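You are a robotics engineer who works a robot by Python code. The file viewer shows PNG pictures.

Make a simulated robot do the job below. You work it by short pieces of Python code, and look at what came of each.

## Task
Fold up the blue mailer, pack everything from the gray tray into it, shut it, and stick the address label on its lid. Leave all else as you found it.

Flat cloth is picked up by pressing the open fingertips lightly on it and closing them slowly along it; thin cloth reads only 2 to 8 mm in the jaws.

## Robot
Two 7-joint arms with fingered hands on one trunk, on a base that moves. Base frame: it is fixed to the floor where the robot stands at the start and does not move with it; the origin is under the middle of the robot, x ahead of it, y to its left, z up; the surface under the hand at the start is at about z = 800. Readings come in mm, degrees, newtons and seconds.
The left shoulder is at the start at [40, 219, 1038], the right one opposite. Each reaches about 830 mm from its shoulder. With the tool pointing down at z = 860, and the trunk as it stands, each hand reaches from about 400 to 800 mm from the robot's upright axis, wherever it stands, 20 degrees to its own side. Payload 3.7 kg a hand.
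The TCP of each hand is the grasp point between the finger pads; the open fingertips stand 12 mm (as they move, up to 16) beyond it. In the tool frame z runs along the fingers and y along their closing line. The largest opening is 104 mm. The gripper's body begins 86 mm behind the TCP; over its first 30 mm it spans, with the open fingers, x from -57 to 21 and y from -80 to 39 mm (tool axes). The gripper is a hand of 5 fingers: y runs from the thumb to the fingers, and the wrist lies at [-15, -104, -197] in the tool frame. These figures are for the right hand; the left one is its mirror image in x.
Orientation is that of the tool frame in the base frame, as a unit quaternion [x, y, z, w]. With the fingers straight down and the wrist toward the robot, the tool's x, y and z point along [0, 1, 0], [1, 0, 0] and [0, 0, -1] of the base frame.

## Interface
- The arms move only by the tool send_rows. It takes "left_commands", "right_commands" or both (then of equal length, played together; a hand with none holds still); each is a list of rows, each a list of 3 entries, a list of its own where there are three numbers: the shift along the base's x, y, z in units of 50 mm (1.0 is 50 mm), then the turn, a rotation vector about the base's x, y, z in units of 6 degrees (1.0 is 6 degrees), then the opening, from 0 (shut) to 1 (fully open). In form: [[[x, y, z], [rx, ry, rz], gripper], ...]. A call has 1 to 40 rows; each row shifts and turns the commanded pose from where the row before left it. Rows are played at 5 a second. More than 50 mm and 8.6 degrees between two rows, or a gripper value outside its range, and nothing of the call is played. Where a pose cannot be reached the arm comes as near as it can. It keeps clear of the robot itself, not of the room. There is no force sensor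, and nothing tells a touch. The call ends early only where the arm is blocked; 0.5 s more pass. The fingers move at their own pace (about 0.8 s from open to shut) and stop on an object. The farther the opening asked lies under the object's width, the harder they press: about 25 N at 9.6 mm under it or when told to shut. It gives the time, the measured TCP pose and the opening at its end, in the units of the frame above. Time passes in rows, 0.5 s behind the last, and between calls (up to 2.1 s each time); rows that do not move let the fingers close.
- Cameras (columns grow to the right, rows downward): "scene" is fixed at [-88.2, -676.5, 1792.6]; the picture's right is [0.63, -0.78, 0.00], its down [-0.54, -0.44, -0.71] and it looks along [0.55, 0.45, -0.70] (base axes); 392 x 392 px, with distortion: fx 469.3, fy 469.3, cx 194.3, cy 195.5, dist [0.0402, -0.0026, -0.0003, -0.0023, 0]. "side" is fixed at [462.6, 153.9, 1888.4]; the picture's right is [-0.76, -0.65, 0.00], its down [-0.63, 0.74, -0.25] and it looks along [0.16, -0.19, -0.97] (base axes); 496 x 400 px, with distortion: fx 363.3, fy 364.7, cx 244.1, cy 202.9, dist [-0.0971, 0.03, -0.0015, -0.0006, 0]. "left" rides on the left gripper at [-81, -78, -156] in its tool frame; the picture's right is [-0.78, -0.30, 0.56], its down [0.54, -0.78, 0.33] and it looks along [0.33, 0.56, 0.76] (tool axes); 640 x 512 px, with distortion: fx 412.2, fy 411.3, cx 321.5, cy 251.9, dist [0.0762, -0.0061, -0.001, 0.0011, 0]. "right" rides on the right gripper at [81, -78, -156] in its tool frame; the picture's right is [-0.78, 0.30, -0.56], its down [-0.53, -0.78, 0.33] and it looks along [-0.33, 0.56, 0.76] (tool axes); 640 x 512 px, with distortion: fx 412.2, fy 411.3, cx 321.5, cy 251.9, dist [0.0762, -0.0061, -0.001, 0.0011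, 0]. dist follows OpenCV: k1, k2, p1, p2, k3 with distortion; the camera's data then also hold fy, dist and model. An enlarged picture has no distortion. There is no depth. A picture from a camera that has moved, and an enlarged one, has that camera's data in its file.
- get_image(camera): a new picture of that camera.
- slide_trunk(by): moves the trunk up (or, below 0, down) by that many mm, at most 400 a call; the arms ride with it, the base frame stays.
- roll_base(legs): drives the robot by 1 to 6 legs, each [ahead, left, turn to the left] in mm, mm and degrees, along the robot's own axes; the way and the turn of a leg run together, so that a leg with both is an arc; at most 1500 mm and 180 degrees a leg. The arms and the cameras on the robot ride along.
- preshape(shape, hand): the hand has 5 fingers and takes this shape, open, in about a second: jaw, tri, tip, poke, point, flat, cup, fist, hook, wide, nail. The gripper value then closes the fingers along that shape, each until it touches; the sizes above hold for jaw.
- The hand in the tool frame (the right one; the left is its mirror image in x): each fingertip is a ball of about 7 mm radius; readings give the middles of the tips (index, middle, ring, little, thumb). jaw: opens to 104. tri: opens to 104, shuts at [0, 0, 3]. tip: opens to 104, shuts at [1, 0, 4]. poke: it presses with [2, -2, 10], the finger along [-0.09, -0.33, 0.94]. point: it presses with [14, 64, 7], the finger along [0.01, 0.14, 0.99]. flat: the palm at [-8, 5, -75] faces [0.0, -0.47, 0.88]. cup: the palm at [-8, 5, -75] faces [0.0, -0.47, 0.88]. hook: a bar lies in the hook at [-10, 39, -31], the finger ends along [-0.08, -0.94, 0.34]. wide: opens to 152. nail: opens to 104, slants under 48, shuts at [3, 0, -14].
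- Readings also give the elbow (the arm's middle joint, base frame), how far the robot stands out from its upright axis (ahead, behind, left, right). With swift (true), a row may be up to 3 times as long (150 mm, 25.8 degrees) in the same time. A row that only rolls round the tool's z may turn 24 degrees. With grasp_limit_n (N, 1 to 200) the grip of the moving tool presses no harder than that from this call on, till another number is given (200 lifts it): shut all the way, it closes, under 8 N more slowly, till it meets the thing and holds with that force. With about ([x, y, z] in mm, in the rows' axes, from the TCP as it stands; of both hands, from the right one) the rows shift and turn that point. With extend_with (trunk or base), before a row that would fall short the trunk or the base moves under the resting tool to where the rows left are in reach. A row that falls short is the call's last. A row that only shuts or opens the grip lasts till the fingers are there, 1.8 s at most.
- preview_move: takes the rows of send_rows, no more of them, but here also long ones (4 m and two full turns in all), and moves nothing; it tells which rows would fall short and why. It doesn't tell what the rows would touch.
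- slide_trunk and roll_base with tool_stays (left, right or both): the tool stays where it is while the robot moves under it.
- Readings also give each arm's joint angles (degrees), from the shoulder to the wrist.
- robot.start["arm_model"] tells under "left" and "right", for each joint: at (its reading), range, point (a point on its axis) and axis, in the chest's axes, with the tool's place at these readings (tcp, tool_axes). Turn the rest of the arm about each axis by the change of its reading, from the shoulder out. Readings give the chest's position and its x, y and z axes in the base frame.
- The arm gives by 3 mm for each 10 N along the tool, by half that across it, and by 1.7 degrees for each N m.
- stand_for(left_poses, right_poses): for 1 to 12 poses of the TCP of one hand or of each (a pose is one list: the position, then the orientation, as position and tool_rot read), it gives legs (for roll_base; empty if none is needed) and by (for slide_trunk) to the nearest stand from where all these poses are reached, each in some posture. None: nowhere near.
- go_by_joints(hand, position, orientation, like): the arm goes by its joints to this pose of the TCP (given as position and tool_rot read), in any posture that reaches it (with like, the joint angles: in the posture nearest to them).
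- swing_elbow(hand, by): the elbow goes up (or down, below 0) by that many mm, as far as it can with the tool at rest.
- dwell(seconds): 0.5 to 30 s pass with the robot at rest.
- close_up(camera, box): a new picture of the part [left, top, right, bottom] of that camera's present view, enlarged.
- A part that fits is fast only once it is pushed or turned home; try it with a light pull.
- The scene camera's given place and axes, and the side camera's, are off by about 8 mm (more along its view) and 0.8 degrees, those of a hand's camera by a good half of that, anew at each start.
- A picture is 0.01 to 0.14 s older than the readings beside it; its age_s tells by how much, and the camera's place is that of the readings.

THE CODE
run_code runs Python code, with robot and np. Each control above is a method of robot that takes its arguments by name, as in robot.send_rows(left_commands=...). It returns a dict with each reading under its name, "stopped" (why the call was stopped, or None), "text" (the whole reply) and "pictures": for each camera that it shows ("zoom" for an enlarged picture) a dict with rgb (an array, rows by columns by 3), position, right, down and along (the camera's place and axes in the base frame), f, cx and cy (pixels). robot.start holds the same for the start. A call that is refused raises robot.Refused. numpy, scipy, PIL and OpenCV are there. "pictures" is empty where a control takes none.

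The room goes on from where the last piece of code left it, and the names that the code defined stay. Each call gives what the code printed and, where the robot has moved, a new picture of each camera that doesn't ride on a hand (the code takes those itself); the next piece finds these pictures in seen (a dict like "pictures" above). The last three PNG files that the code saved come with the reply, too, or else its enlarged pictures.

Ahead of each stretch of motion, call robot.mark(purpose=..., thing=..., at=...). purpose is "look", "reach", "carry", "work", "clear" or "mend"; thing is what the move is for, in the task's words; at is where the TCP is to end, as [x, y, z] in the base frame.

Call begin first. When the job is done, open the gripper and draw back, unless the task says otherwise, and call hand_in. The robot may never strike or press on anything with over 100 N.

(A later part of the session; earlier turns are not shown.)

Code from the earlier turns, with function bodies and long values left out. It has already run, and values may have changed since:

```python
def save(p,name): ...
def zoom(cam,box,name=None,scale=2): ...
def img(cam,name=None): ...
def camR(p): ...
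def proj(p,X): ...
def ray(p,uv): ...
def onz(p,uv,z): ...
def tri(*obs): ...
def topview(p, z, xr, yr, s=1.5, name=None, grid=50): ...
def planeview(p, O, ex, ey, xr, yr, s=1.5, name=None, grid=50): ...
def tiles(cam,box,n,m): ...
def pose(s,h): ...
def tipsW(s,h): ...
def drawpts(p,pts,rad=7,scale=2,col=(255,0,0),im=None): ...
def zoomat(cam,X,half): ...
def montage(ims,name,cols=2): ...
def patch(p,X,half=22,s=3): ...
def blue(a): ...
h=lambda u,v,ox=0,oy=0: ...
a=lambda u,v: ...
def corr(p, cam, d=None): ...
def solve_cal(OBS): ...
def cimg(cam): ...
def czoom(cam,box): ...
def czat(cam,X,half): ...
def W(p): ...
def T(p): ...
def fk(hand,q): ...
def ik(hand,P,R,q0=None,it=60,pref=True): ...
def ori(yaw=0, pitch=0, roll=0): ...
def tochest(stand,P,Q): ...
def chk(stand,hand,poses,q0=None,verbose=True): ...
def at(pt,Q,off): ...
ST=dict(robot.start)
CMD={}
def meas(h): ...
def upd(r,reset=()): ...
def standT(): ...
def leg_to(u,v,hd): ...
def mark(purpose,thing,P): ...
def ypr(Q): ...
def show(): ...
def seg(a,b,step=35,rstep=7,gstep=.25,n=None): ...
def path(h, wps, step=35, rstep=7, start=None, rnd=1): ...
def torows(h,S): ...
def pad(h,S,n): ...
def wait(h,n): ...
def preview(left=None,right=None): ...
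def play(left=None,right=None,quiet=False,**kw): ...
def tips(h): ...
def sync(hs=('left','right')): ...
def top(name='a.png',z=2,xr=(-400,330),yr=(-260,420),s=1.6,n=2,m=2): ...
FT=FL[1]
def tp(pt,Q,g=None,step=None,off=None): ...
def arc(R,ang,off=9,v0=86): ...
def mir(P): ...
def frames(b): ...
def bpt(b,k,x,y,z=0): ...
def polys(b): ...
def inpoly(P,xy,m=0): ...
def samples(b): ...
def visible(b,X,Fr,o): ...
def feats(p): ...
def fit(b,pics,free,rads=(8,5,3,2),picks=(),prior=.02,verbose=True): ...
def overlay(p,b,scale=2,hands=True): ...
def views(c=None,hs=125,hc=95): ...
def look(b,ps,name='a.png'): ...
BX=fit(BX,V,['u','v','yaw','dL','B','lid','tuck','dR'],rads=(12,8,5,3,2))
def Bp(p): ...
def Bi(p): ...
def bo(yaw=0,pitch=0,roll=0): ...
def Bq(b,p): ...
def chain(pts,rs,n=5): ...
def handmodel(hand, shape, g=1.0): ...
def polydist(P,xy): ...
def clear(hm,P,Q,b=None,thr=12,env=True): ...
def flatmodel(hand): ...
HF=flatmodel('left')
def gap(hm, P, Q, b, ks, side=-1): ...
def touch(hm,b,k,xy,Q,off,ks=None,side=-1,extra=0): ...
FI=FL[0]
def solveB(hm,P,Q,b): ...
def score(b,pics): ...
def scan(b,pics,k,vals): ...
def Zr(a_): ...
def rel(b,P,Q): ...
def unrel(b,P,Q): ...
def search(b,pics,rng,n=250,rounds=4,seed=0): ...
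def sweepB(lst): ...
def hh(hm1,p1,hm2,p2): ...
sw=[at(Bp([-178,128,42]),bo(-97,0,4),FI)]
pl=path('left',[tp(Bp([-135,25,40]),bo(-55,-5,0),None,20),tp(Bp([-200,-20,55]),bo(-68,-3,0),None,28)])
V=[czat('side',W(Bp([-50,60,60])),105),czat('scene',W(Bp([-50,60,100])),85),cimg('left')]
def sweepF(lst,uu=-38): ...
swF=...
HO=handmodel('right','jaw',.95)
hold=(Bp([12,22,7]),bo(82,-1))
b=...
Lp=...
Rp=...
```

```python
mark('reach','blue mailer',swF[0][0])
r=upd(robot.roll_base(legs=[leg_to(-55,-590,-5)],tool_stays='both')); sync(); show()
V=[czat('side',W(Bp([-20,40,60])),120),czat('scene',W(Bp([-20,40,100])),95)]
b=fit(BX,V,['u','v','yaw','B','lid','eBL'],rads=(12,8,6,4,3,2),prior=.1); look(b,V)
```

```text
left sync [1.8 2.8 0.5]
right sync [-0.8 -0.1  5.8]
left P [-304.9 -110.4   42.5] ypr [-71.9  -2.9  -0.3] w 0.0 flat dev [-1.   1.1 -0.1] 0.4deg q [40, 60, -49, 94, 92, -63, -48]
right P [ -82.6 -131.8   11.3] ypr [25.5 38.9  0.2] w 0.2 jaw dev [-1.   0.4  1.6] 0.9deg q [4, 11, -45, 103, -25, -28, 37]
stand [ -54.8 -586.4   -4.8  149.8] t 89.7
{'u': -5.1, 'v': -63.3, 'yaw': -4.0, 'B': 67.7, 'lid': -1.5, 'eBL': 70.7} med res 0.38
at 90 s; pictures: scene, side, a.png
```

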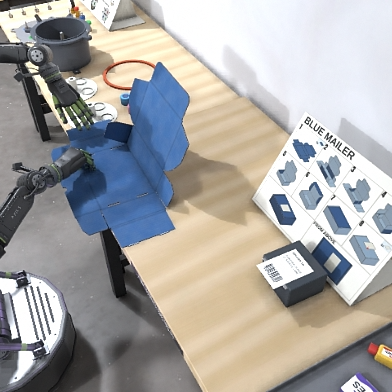

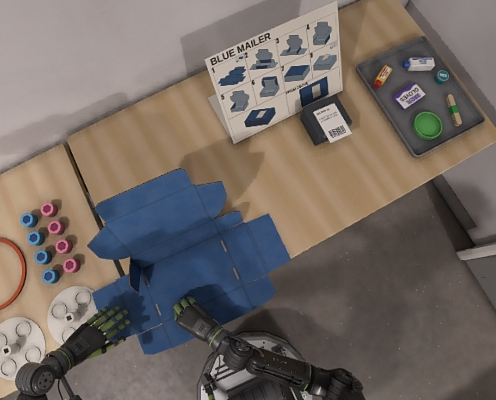

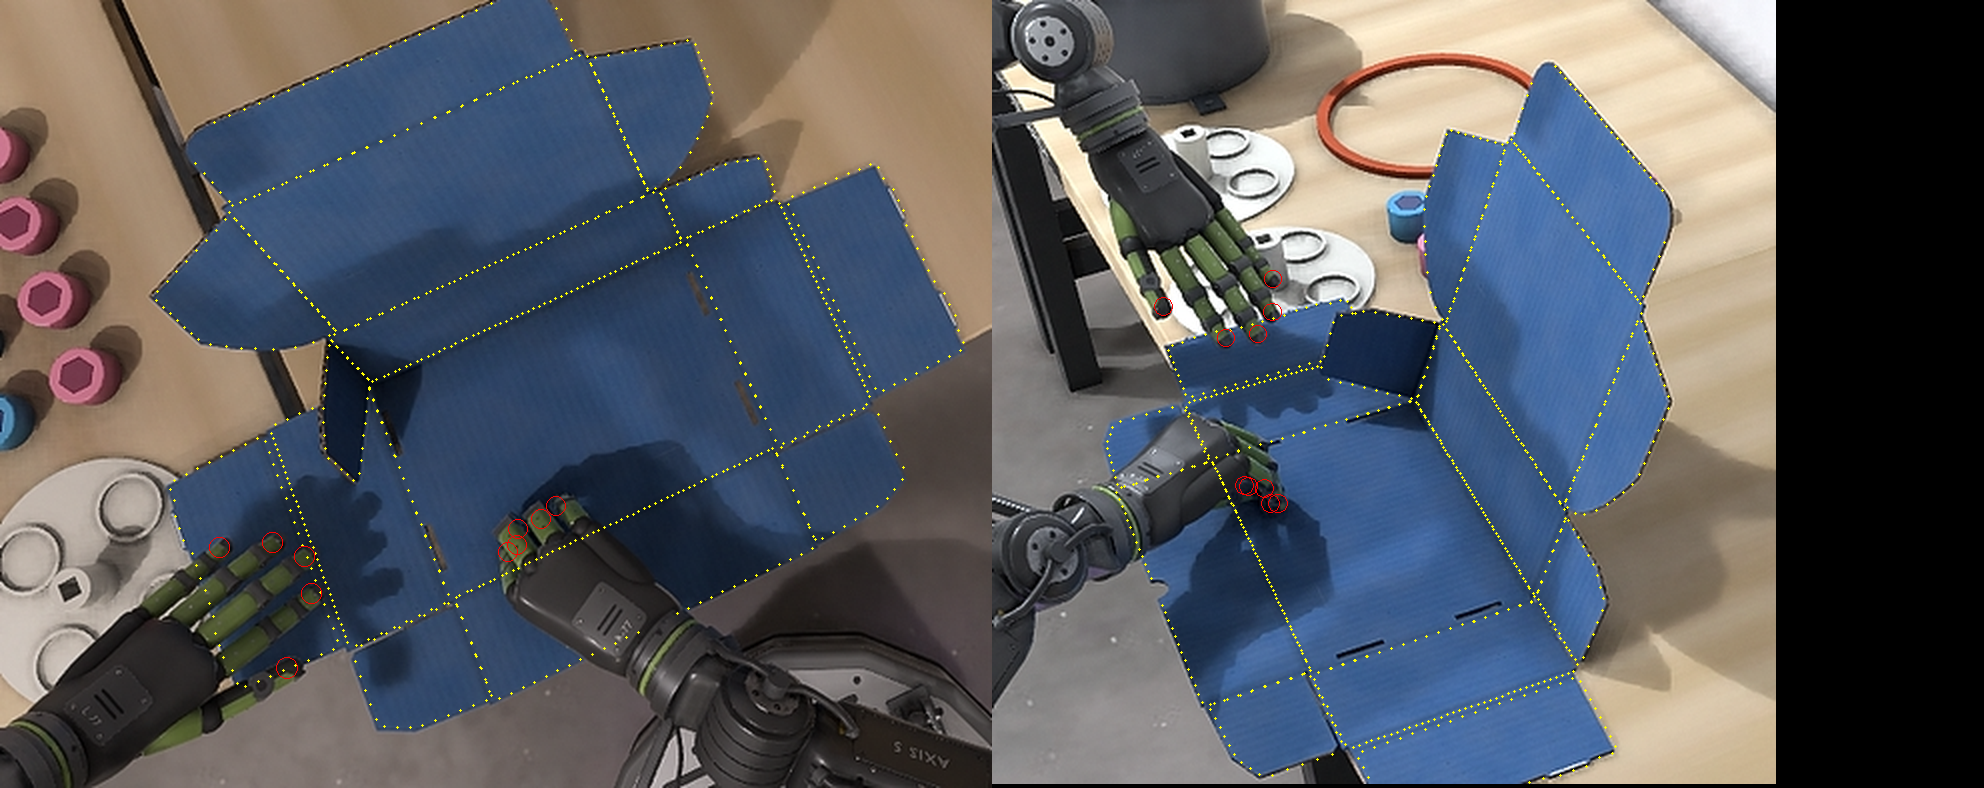

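```python
BX.update(b)
swF=sweepF(((0,52,(-35,14,-6)),(20,52,(-35,12,-4)),(45,52,(-35,8,0)),(70,54,(-35,4,0)),(95,56,(-35,0,0)),(118,58,(-35,-4,0)),(132,58,(-35,-6,0)),(139,58,(-35,-6,0))))
hold=(Bp([12,22,7.5]),bo(80,-1))
pr=path('right',[(CMD['right'][0]+[5,5,18],None,.1,18),(hold[0]+[0,-5,26],bo(74,4),.95,30),(hold[0]+[0,0,9],hold[1],.95,10),(hold[0],None,None,4.5)],rstep=8)
Q0=swF[0][1]
pl=path('left',[tp(Bp([-175,-130,55]),bo(-55,3,-3)),tp(Bp([-105,-195,30]),bo(-42,10,-6)),tp(Bp([-75,-190,-24]),Q0),(swF[0][0]-[0,0,9],Q0,None,20)],rstep=8)
pl=wait('left',2)+pl
for i,(l,r_) in enumerate(zip(pad('left',pl,16),pad('right',pr,16))): print(i,clear(HF,l[0],l[1],BX,8),hh(HF,l,HO,r_))
rr=preview(left=pl,right=pr)
```

```text
0 [] index-index 89
1 [] index-index 91
2 [] middle-index 92
3 [] middle-index 106
4 [] middle-index 126
5 [] middle-index 149
6 [] middle-index 167
7 [] middle-index 184
8 [] middle-index 203
9 [] middle-index 208
10 [] middle-index 208
11 [] middle-index 206
12 [] middle-index 202
13 [] ring-index 191
14 [] ring-index 177
15 [] ring-index 163
preview 17 every row is in reach
left fingertips at the last pose, as now bent (base frame): [[476.0, 316.0, 771.0], [502.0, 315.0, 772.0], [517.0, 334.0, 773.0], [523.0, 368.0, 773.0], [432.0, 339.0, 793.0]]
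right fingertips at the last pose, as now bent (base frame): [[623.0, 207.0, 803.0], [640.0, 200.0, 802.0], [649.0, 185.0, 807.0], [663.0, 178.0, 819.0], [631.0, 202.0, 807.0]]
at 90 s; pictures: scene, side
```

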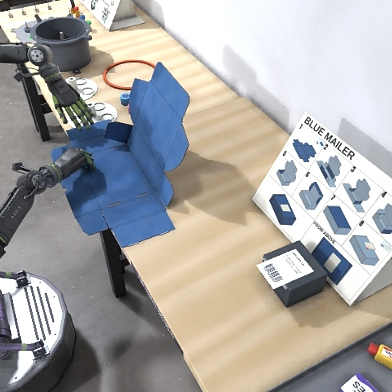

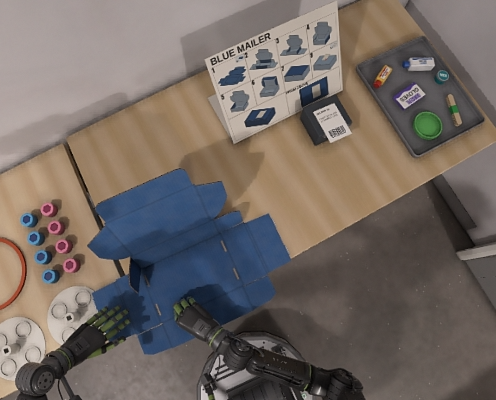

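```python
print([min((P+Q.apply([0,-8-52*g,3]))[2] for P,Q,g in pr[:-4])])
mark('reach','blue mailer',pl[-1][0]); play(left=pl,right=pr); print(Bi(tips('right')).round(1)); print(Bi(tips('left')).round(1))
V=[czat('side',W(Bp([-20,-40,30])),120),czat('scene',W(Bp([-20,-20,60])),95),cimg('left')]
b=fit(BX,V,['u','v','yaw','B','F'],rads=(6,4,3,2),prior=.1); look(b,V)
```

```text
[np.float64(9.855598110971023)]
left P [-100.6 -284.1  -70.2] ypr [-38.9  13.9  -6.5] w 0.0 flat dev [ 1.8  0.9 -0.1] 0.5deg q [-8, 40, -47, 121, 0, -36, 34]
right P [  8.7 -40.3  13.2] ypr [75.8  1.  -0.2] w 95.2 jaw dev [0.2 1.9 5.7] 2.0deg q [68, 20, -85, 61, 103, -50, -52]
stand [ -54.8 -586.5   -4.8  149.6] t 93.6
[[-40.6  27.3   9.3]
 [-41.5  44.7  10.3]
 [-39.4  60.8  14.3]
 [-34.7  75.3  32.7]
 [ 68.6  14.1  10.7]]
[[ -25.4 -160.3  -26.7]
 [ -36.7 -137.2  -27.9]
 [ -60.3 -133.1  -28.3]
 [ -91.3 -141.2  -25.4]
 [ -28.1 -210.6   -7. ]]
{'u': -5.0, 'v': -64.0, 'yaw': -4.1, 'B': 67.5, 'F': 4.0} med res 0.44
at 94 s; pictures: scene, side, a.png
```

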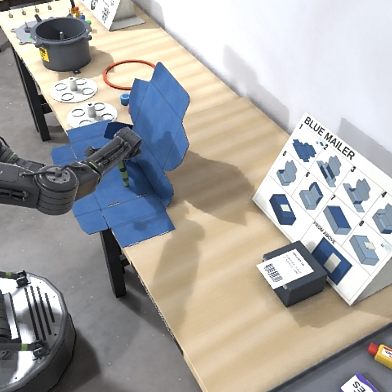

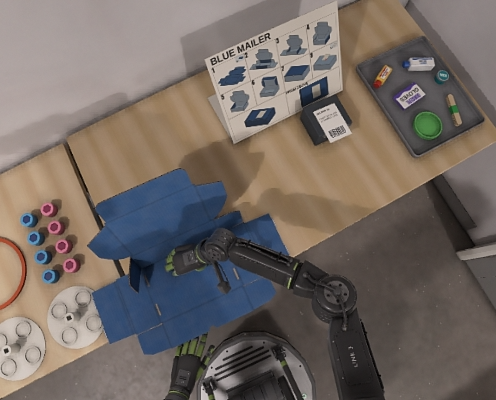

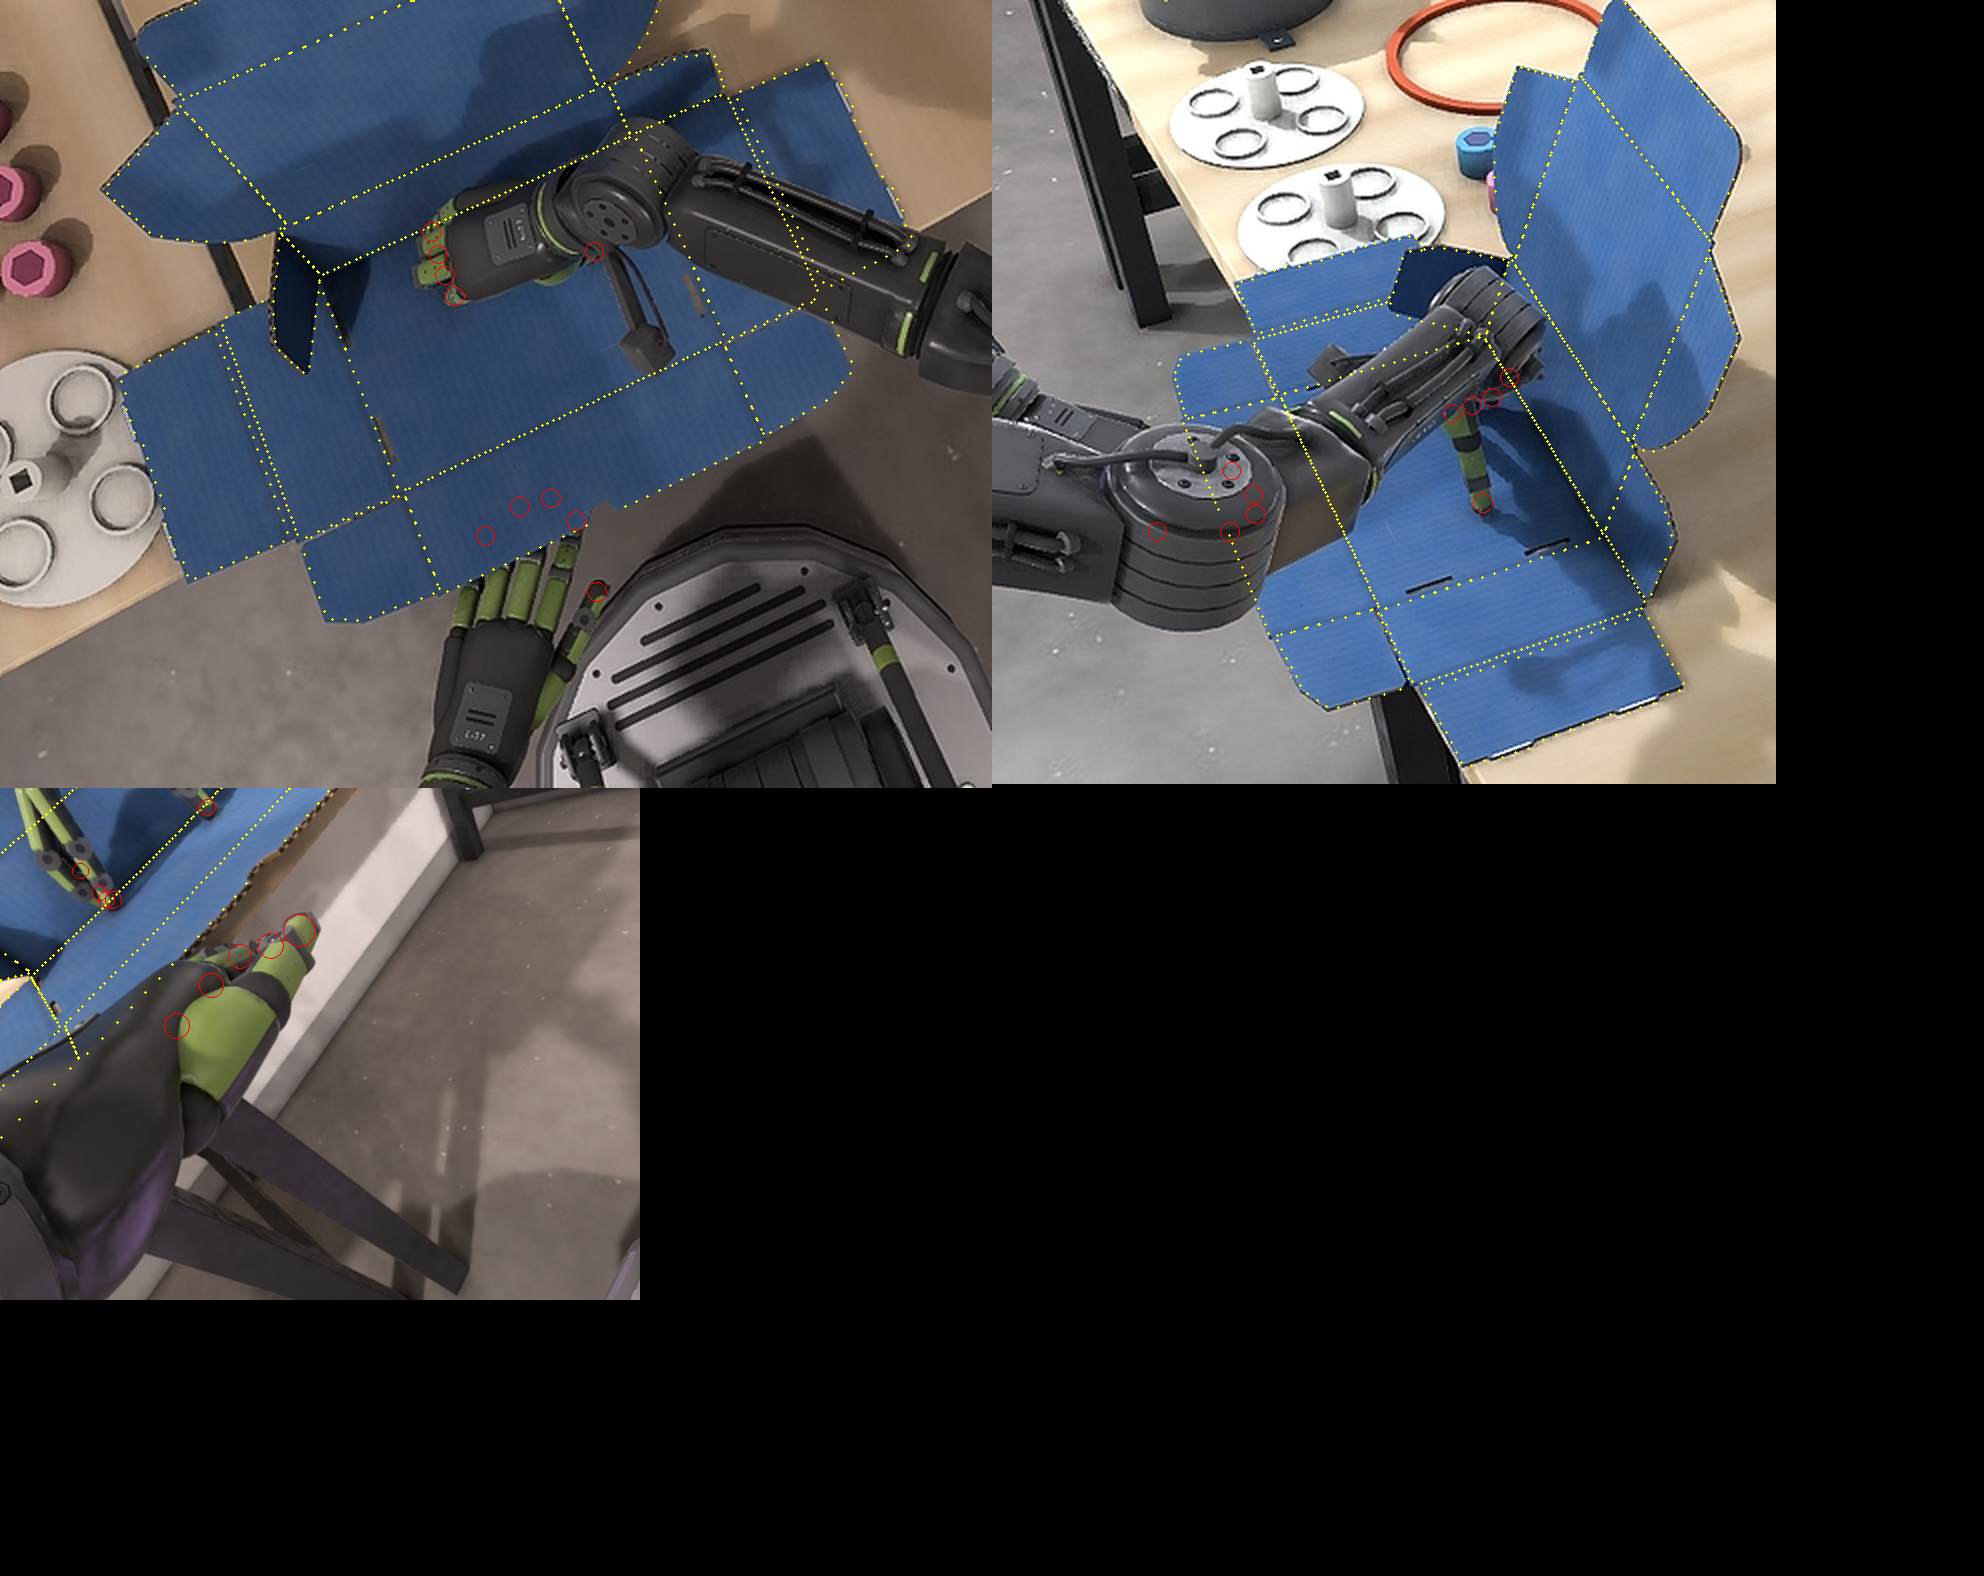

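```python
BX.update(b); BX['F']=0
swF=sweepF(((0,52,(-35,14,-6)),(20,52,(-33,12,-4)),(45,52,(-32,8,0)),(70,54,(-30,4,0)),(95,56,(-30,0,0)),(118,58,(-30,-4,0)),(132,58,(-30,-6,0)),(140,58,(-30,-6,0))),uu=-24)
pl=path('left',[(P,Q,None,14) for P,Q,b in swF],rstep=6)
rr=preview(left=pl)
if 'every row' in rr['text']:
    mark('work','blue mailer',pl[-1][0]); play(left=pl); print(ST['left_fingertips'])
    V=[czat('side',W(Bp([-20,-20,30])),120),czat('scene',W(Bp([-20,-20,60])),95),cimg('left'),cimg('right')]
    b=dict(BX); b.update(F=135); b=search(b,V[:1]+V[2:],dict(F=14,yaw=3,u=5,v=6),100)
    b=fit(b,V,['u','v','yaw','B','F'],rads=(6,4,3,2),prior=.1); look(b,V)
```

```text
preview 17 every row is in reach
left fingertips at the last pose, as now bent (base frame): [[553.0, 262.0, 849.0], [578.0, 264.0, 845.0], [591.0, 283.0, 851.0], [596.0, 313.0, 863.0], [510.0, 273.0, 878.0]]
left P [ -80.7 -204.9   40.9] ypr [-34.4  -5.7  -0.5] w 0.0 flat dev [ 2.5 -0.3  3.3] 0.7deg q [22, 23, -43, 124, 22, -91, 25]
right P [  7.9 -36.4  12.2] ypr [75.6  0.8 -0.3] w 90.5 jaw dev [-0.5  5.8  4.7] 1.9deg q [68, 19, -86, 61, 102, -50, -51]
stand [ -54.8 -586.3   -4.8  149.7] t 97.5
[[-11.3, 93.5, -20.7], [9.1, 107.3, -21.3], [33.0, 98.8, -26.6], [55.0, 76.1, -36.9], [-39.9, 55.9, -47.0]]
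score 0.30
{'u': -6.7, 'v': -60.1, 'yaw': -5.6, 'B': 67.7, 'F': 134.3} med res 0.41
at 98 s; pictures: scene, side, a.png
```

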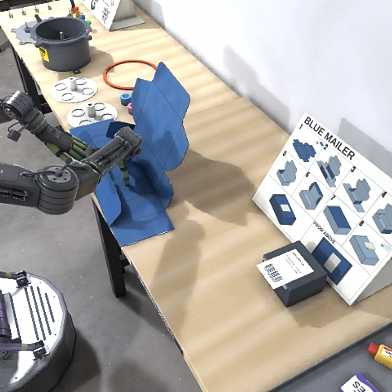

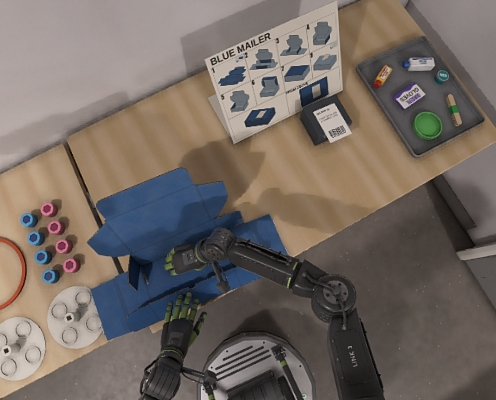

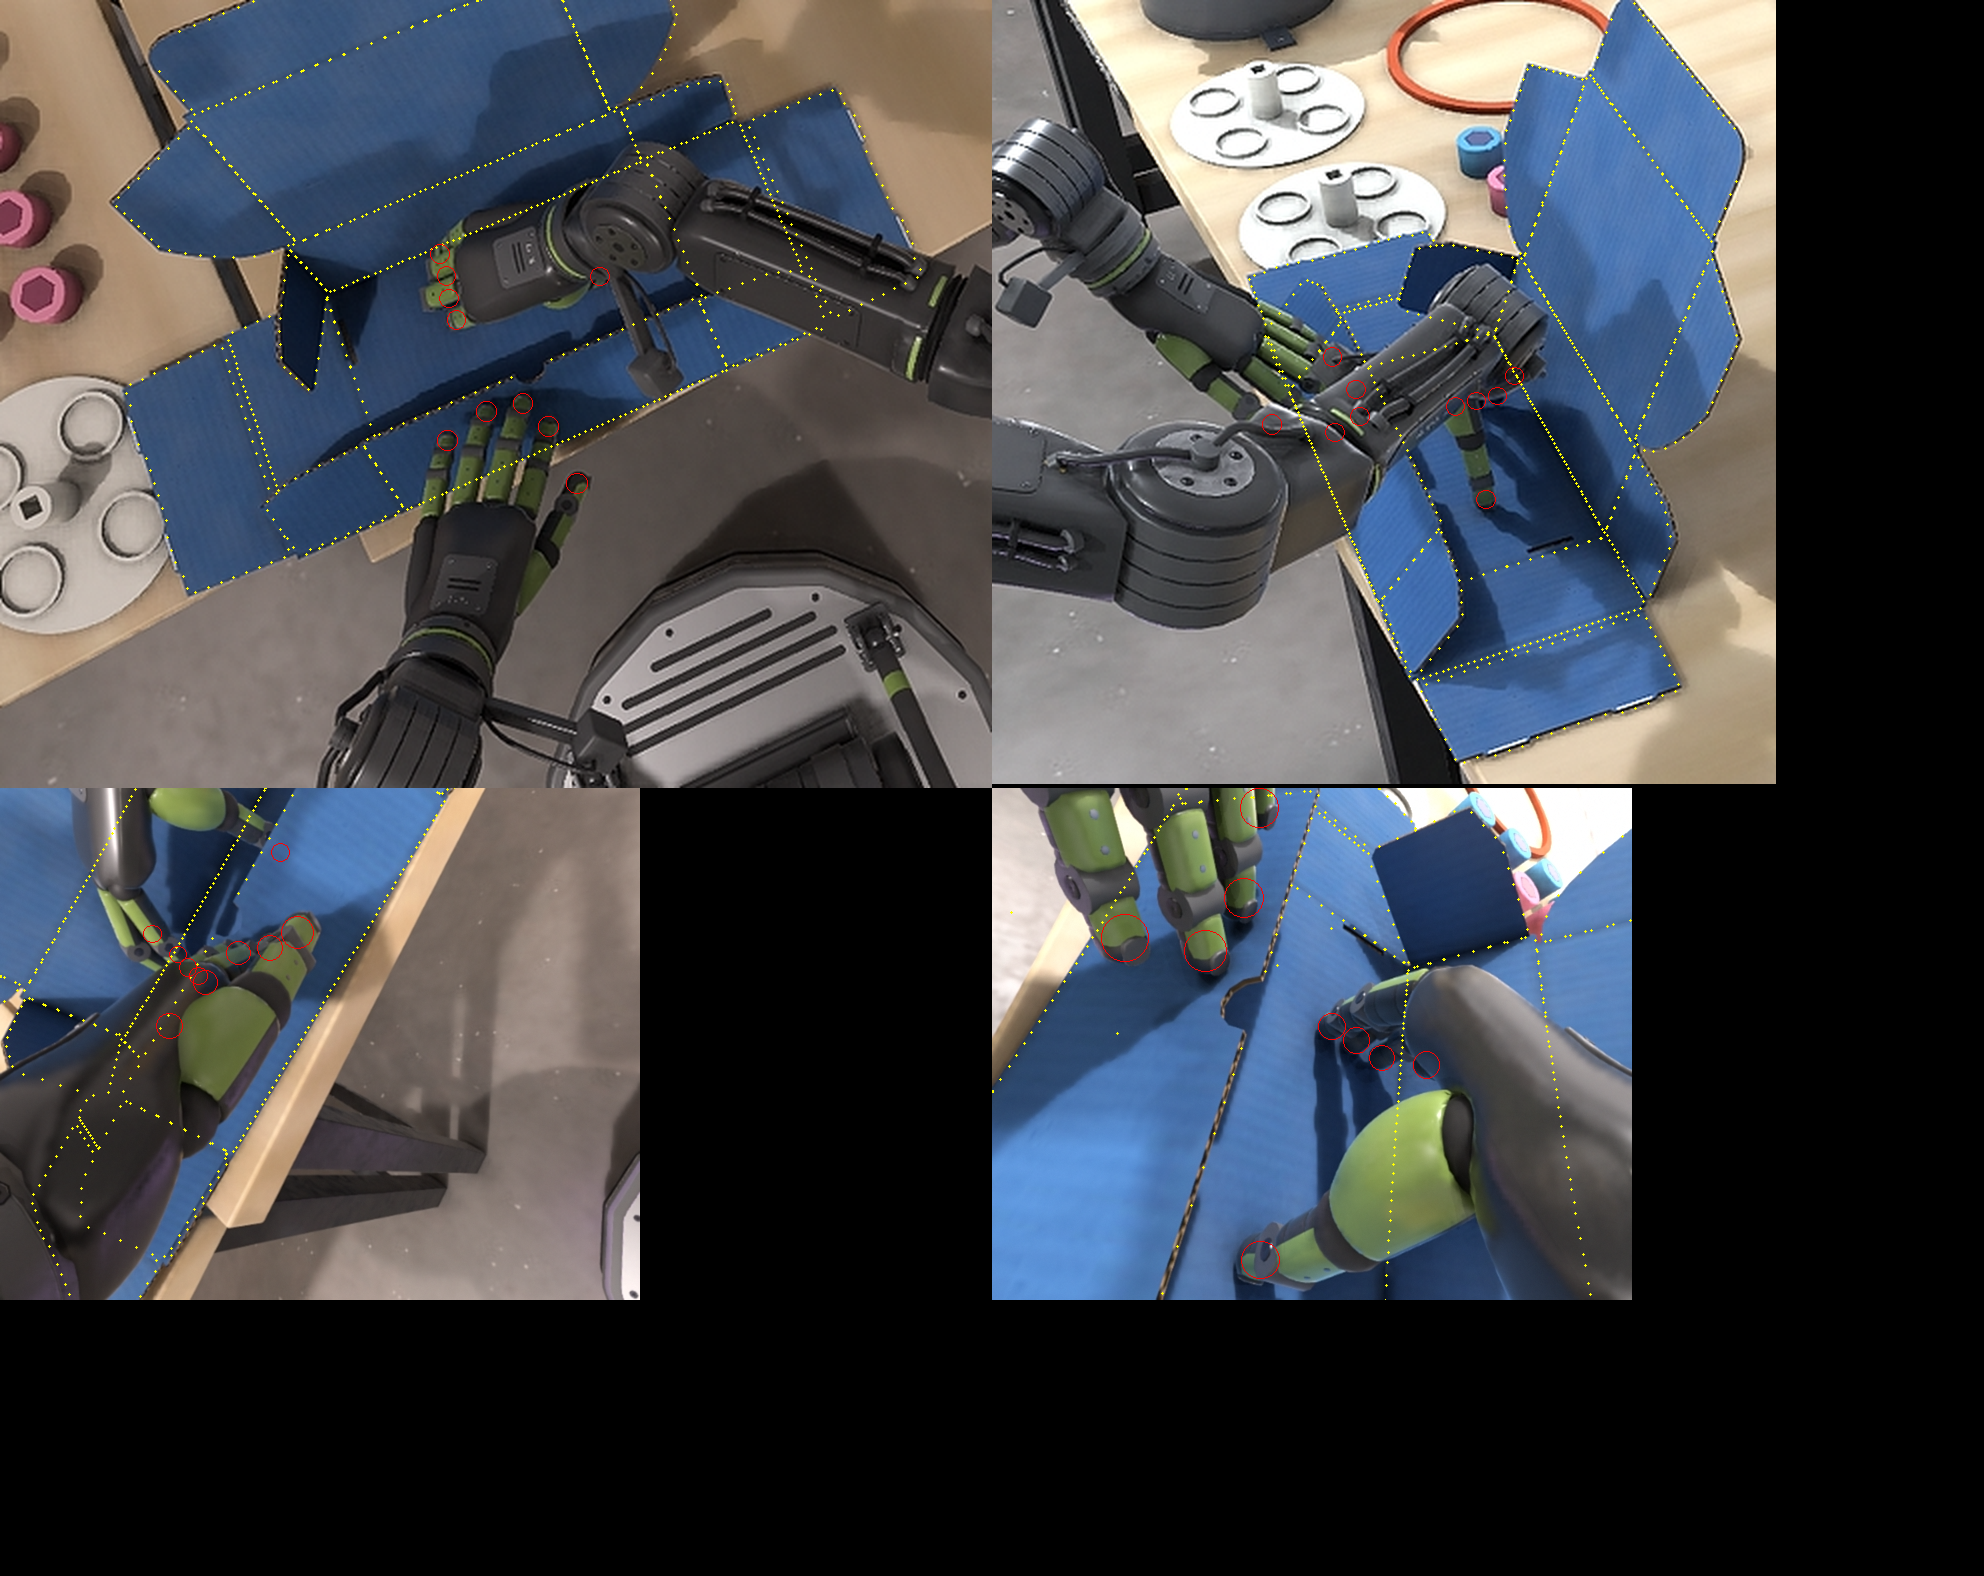

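```python
BX.update(b); n=frames(BX)['F'][0][:,2]
pl=path('left',[(CMD['left'][0]+n*5,None,None,3)])
mark('work','blue mailer',pl[-1][0]); play(left=pl); upd(robot.dwell(seconds=7)); show(); print(ST['left_fingertips'])
V=[czat('side',W(Bp([-20,-20,30])),120),cimg('left'),cimg('right')]
b=fit(BX,V,['u','v','yaw','F'],rads=(6,4,3,2),prior=.1); BX.update(b)
sw=sweepF(((115,58,(-32,-4,0)),(88,56,(-34,0,0))),uu=-40)
pl=path('left',[(P,Q,None,22) for P,Q,b in sw]+[tp(Bp([-90,-130,40]),bo(-38,0,0),None,28),tp(Bp([-178,-132,28]),bo(-40,0,0),None,32)],rstep=6)
rr=preview(left=pl)
if 'every row' in rr['text']:
    mark('reach','blue mailer',pl[-1][0]); play(left=pl)
    V=[czat('side',W(Bp([-20,-20,30])),120),czat('scene',W(Bp([-20,-20,60])),95),cimg('left'),cimg('right')]
    b=dict(BX); b=scan(b,V,'F',np.arange(45,100,2.))
    b=fit(b,V,['u','v','yaw','B','F'],rads=(6,4,3,2),prior=.1); look(b,V); print(clear(HF,*meas('left'),b,25))
```

```text
left P [ -80.5 -200.3   38.4] ypr [-34.5  -5.2  -0.4] w 0.0 flat dev [2.3 0.7 4.3] 1.0deg q [22, 23, -43, 123, 22, -90, 24]
right P [  7.9 -38.5  13.2] ypr [75.7  0.8 -0.3] w 91.3 jaw dev [-0.5  3.6  5.7] 1.9deg q [68, 19, -86, 61, 103, -50, -51]
stand [ -54.8 -586.5   -4.8  149.4] t 99.0
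left P [ -80.3 -199.9   38.4] ypr [-34.5  -5.   -0.4] w 0.0 flat dev [2.6 1.1 4.3] 1.1deg q [22, 23, -43, 123, 22, -90, 24]
right P [  8.4 -38.8  13.1] ypr [75.8  0.9 -0.3] w 94.1 jaw dev [-0.   3.4  5.6] 2.0deg q [68, 19, -86, 61, 103, -50, -52]
stand [ -54.9 -586.4   -4.8  149.4] t 106.1
[[-12.2, 93.7, -21.0], [11.3, 105.8, -18.7], [32.6, 97.8, -23.5], [55.0, 76.1, -36.9], [-39.9, 55.9, -47.0]]
{'u': -6.2, 'v': -59.9, 'yaw': -5.4, 'F': 136.4} med res 0.42
preview 10 every row is in reach
left fingertips at the last pose, as now bent (base frame): [[551.0, 442.0, 830.0], [576.0, 440.0, 828.0], [593.0, 457.0, 833.0], [605.0, 485.0, 846.0], [510.0, 466.0, 857.0]]
left P [-262.3 -257.7    8.3] ypr [-45.2   0.   -0.5] w 0.0 flat dev [ 1.2 -0.5 -1.2] 0.5deg q [-10, 69, -24, 132, 46, -44, 10]
right P [  7.8 -38.4  12.9] ypr [75.8  0.9 -0.2] w 94.8 jaw dev [-0.6  3.7  5.4] 1.9deg q [68, 19, -86, 61, 103, -50, -52]
stand [ -54.9 -586.4   -4.8  149.9] t 109.3
{'u': -6.6, 'v': -59.2, 'yaw': -5.5, 'B': 68.0, 'F': 81.5} med res 0.44
[]
at 109 s; pictures: scene, side, a.png
```

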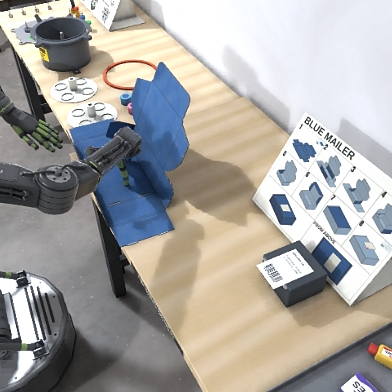

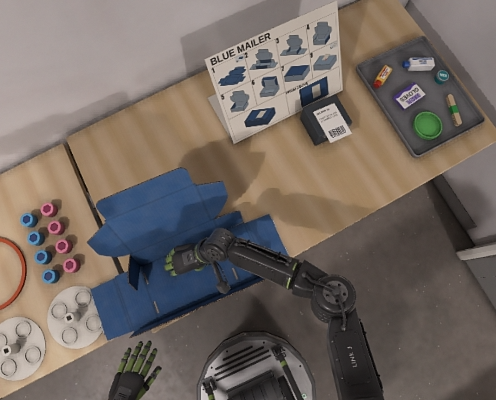

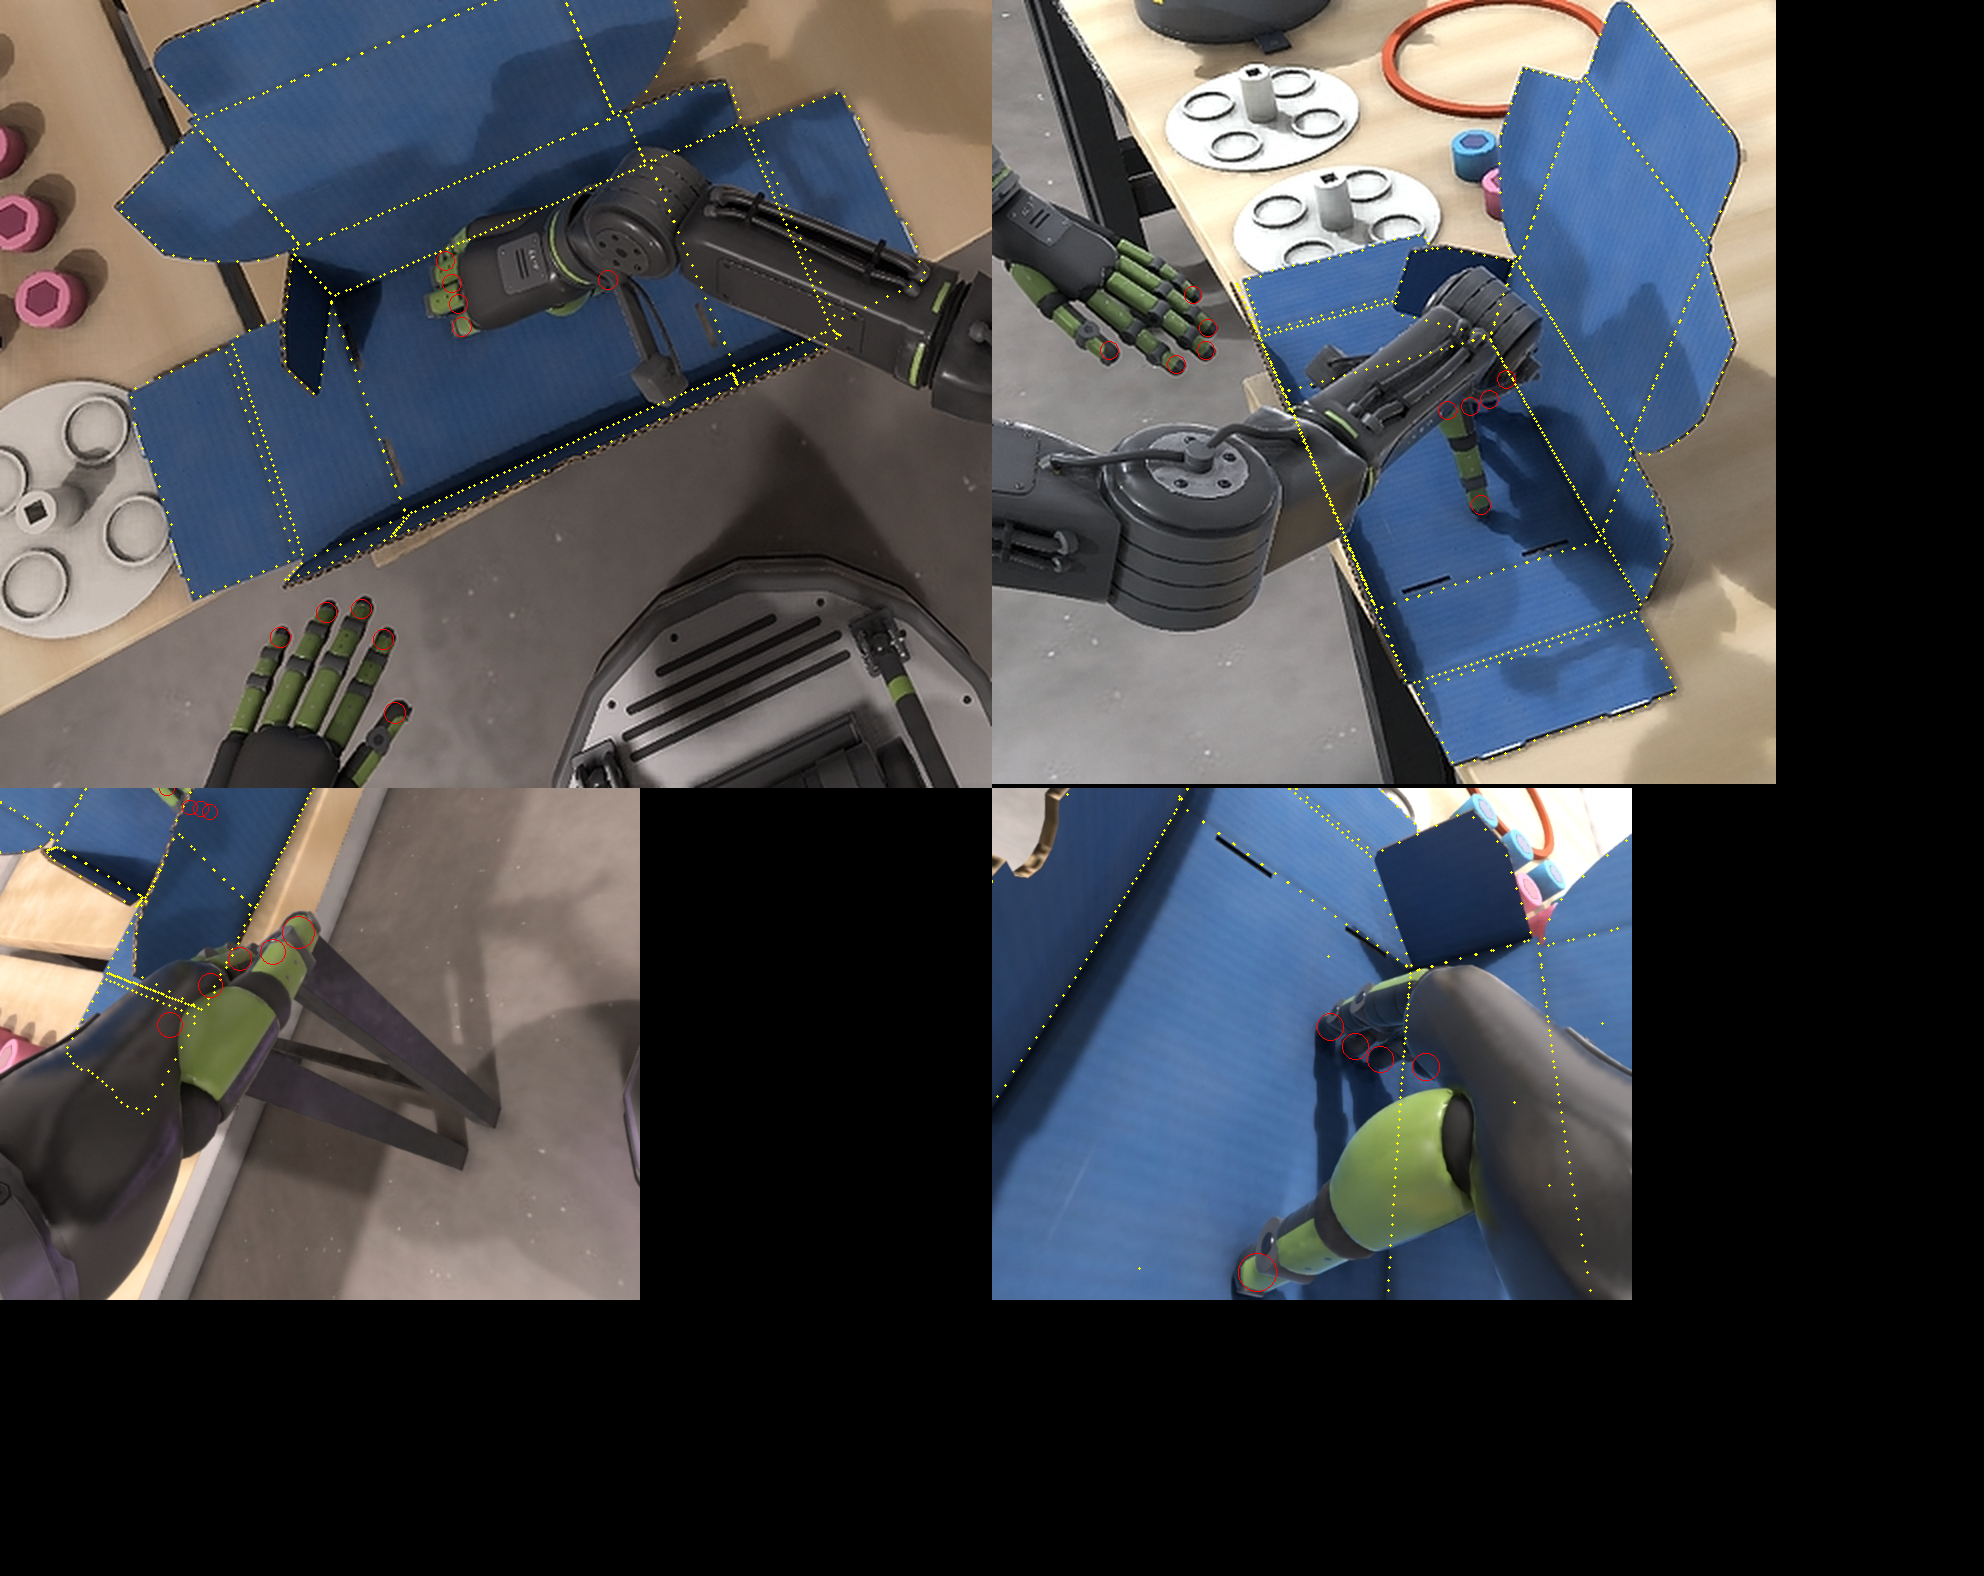

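```python
BX.update(b)
def sweepE(k,lst,hm=HF,h_=15):
    sw=[]; sx=-1 if k[-1]=='L' else 1; sy=-1 if k[1]=='F' else 1
    for e,wv,a_,off,o in lst:
        b=dict(BX); b[k]=e; b[k[1]]=wv; Q=bo(*o)
        P=touch(hm,b,k,(sx*(129+a_),sy*(86+h_)),Q,off); sw.append((P,Q,b))
    return sw
for fin in ((-85,-15,12),(-80,-12,15),(-90,-20,18)):
    sw=sweepE('eFL',((0,83,48,FT,(-40,0,0)),(25,86,50,FT,(-45,-3,2)),(50,86,50,FT,(-55,-6,5)),(75,84,52,FT,(-68,-9,8)),(97,82,58,FI,(-78,-12,10)),(115,80,64,FI,fin),(128,79,66,FI,fin)),h_=17)
    print(fin)
    for P,Q,b in sw: print(b['eFL'],Bi(P+Q.apply(FT)).round(0),clear(HF,P,Q,b,8),hh(HF,(P,Q),HO,meas('right')))
```

```text
(-85, -15, 12)
0 [-177. -104.   16.] ['middle/eFL- 8', 'ring/eFL- 0'] middle-index 170
25 [-178.  -74.   19.] ['middle/eFL- 0', 'ring/eFL- 0'] middle-index 151
50 [-167.  -54.   21.] ['middle/eFL- 0', 'ring/eFL- 6'] middle-index 132
75 [-150.  -40.   23.] ['index/eFL- 5', 'middle/eFL- -0'] middle-index 110
97 [-128.   -5.   21.] ['ring/eBL+ 3', 'little/eBL- 1', 'index/eFL- -0', 'middle/eFL- 1'] middle-index 75
115 [-104.   -3.   24.] ['little/eBL+ -0', 'index/eFL- -0', 'middle/eFL- 7'] middle-index 53
128 [-90.  -8.  24.] ['index/eFL- -0', 'thumb/eFL- 4'] middle-index 42
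(-80, -12, 15)
0 [-177. -104.   16.] ['middle/eFL- 8', 'ring/eFL- 0'] middle-index 170
25 [-178.  -74.   19.] ['middle/eFL- 0', 'ring/eFL- 0'] middle-index 151
50 [-167.  -54.   21.] ['middle/eFL- 0', 'ring/eFL- 6'] middle-index 132
75 [-150.  -40.   23.] ['index/eFL- 5', 'middle/eFL- -0'] middle-index 110
97 [-128.   -5.   21.] ['ring/eBL+ 3', 'little/eBL- 1', 'index/eFL- -0', 'middle/eFL- 1'] middle-index 75
115 [-106.   -3.   26.] ['little/eBL+ 0', 'index/eFL- -0'] middle-index 54
128 [-92.  -8.  26.] ['index/eFL- 0', 'thumb/eFL- 0'] middle-index 43
(-90, -20, 18)
0 [-177. -104.   16.] ['middle/eFL- 8', 'ring/eFL- 0'] middle-index 170
25 [-178.  -74.   19.] ['middle/eFL- 0', 'ring/eFL- 0'] middle-index 151
50 [-167.  -54.   21.] ['middle/eFL- 0', 'ring/eFL- 6'] middle-index 132
75 [-150.  -40.   23.] ['index/eFL- 5', 'middle/eFL- -0'] middle-index 110
97 [-128.   -5.   21.] ['ring/eBL+ 3', 'little/eBL- 1', 'index/eFL- -0', 'middle/eFL- 1'] middle-index 75
115 [-103.   -3.   26.] ['little/eBL+ 8', 'index/eFL- -0', 'middle/eFL- 6'] middle-index 51
128 [-89.  -8.  26.] ['index/eFL- 0', 'thumb/eFL- 3'] ring-index 40
at 109 s; pictures: none, as the robot has not moved
```

```python
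sw=sweepE('eFL',((0,83,48,FT,(-40,0,0)),(25,86,50,FT,(-43,-3,2)),(50,86,50,FT,(-50,-8,6)),(75,84,52,FT,(-57,-12,10)),(97,82,52,FI,(-66,-17,13)),(115,80,58,FI,(-82,-21,17)),(131,79,62,FI,(-92,-21,18))),h_=17)
for P,Q,b in sw: print(b['eFL'],Bi(P+Q.apply(FT)).round(0),clear(HF,P,Q,b,8))
pl=path('left',[(P+[0,0,1],Q,None,20) for P,Q,b in sw],rstep=7)
rr=preview(left=pl)
if 'every row' in rr['text']:
    mark('work','blue mailer',pl[-1][0]); play(left=pl); upd(robot.dwell(seconds=3))
    V=[czat('side',W(Bp([-60,-10,30])),90),czat('scene',W(Bp([-60,0,60])),75),cimg('left'),cimg('right')]
    b=dict(BX); b['eFL']=128; b=search(b,V,dict(F=8,eFL=15,B=5),60)
    b=fit(b,V,['u','v','yaw','B','F','eFL','eBL'],rads=(6,4,3,2),prior=.1); look(b,V)
```

```text
0 [-177. -104.   16.] ['middle/eFL- 8', 'ring/eFL- 0']
25 [-178.  -74.   19.] ['middle/eFL- -0', 'ring/eFL- 1']
50 [-167.  -54.   21.] ['index/eFL- 8', 'middle/eFL- -0', 'ring/eFL- 8']
75 [-151.  -40.   23.] ['index/eFL- 0', 'middle/eFL- 0']
97 [-135.  -11.   21.] ['ring/eBL+ 6', 'index/eFL- -0', 'middle/eFL- 7']
115 [-109.   -8.   25.] ['little/eBL+ 8', 'index/eFL- 0', 'thumb/eFL- 6']
131 [-88. -13.  25.] ['index/eFL- -0', 'thumb/eFL- 2']
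preview 16 every row is in reach
left fingertips at the last pose, as now bent (base frame): [[629.0, 328.0, 825.0], [643.0, 306.0, 827.0], [662.0, 302.0, 841.0], [683.0, 309.0, 866.0], [606.0, 368.0, 853.0]]
left P [-200.2  -68.3   41.7] ypr [-97.5 -20.9  17.7] w 0.0 flat dev [ 2.1 -1.  -1. ] 0.3deg q [45, 38, -50, 98, 58, -77, -51]
right P [  8.3 -38.3  12.3] ypr [75.8  1.  -0.3] w 95.7 jaw dev [-0.1  3.9  4.8] 2.1deg q [68, 20, -86, 62, 103, -50, -51]
stand [ -54.9 -586.4   -4.8  149.4] t 113.1
score 0.31
{'u': -6.4, 'v': -59.6, 'yaw': -5.4, 'B': 67.5, 'F': 91.9, 'eFL': 130.8, 'eBL': 70.5} med res 0.49
at 116 s; pictures: scene, side, a.png
```

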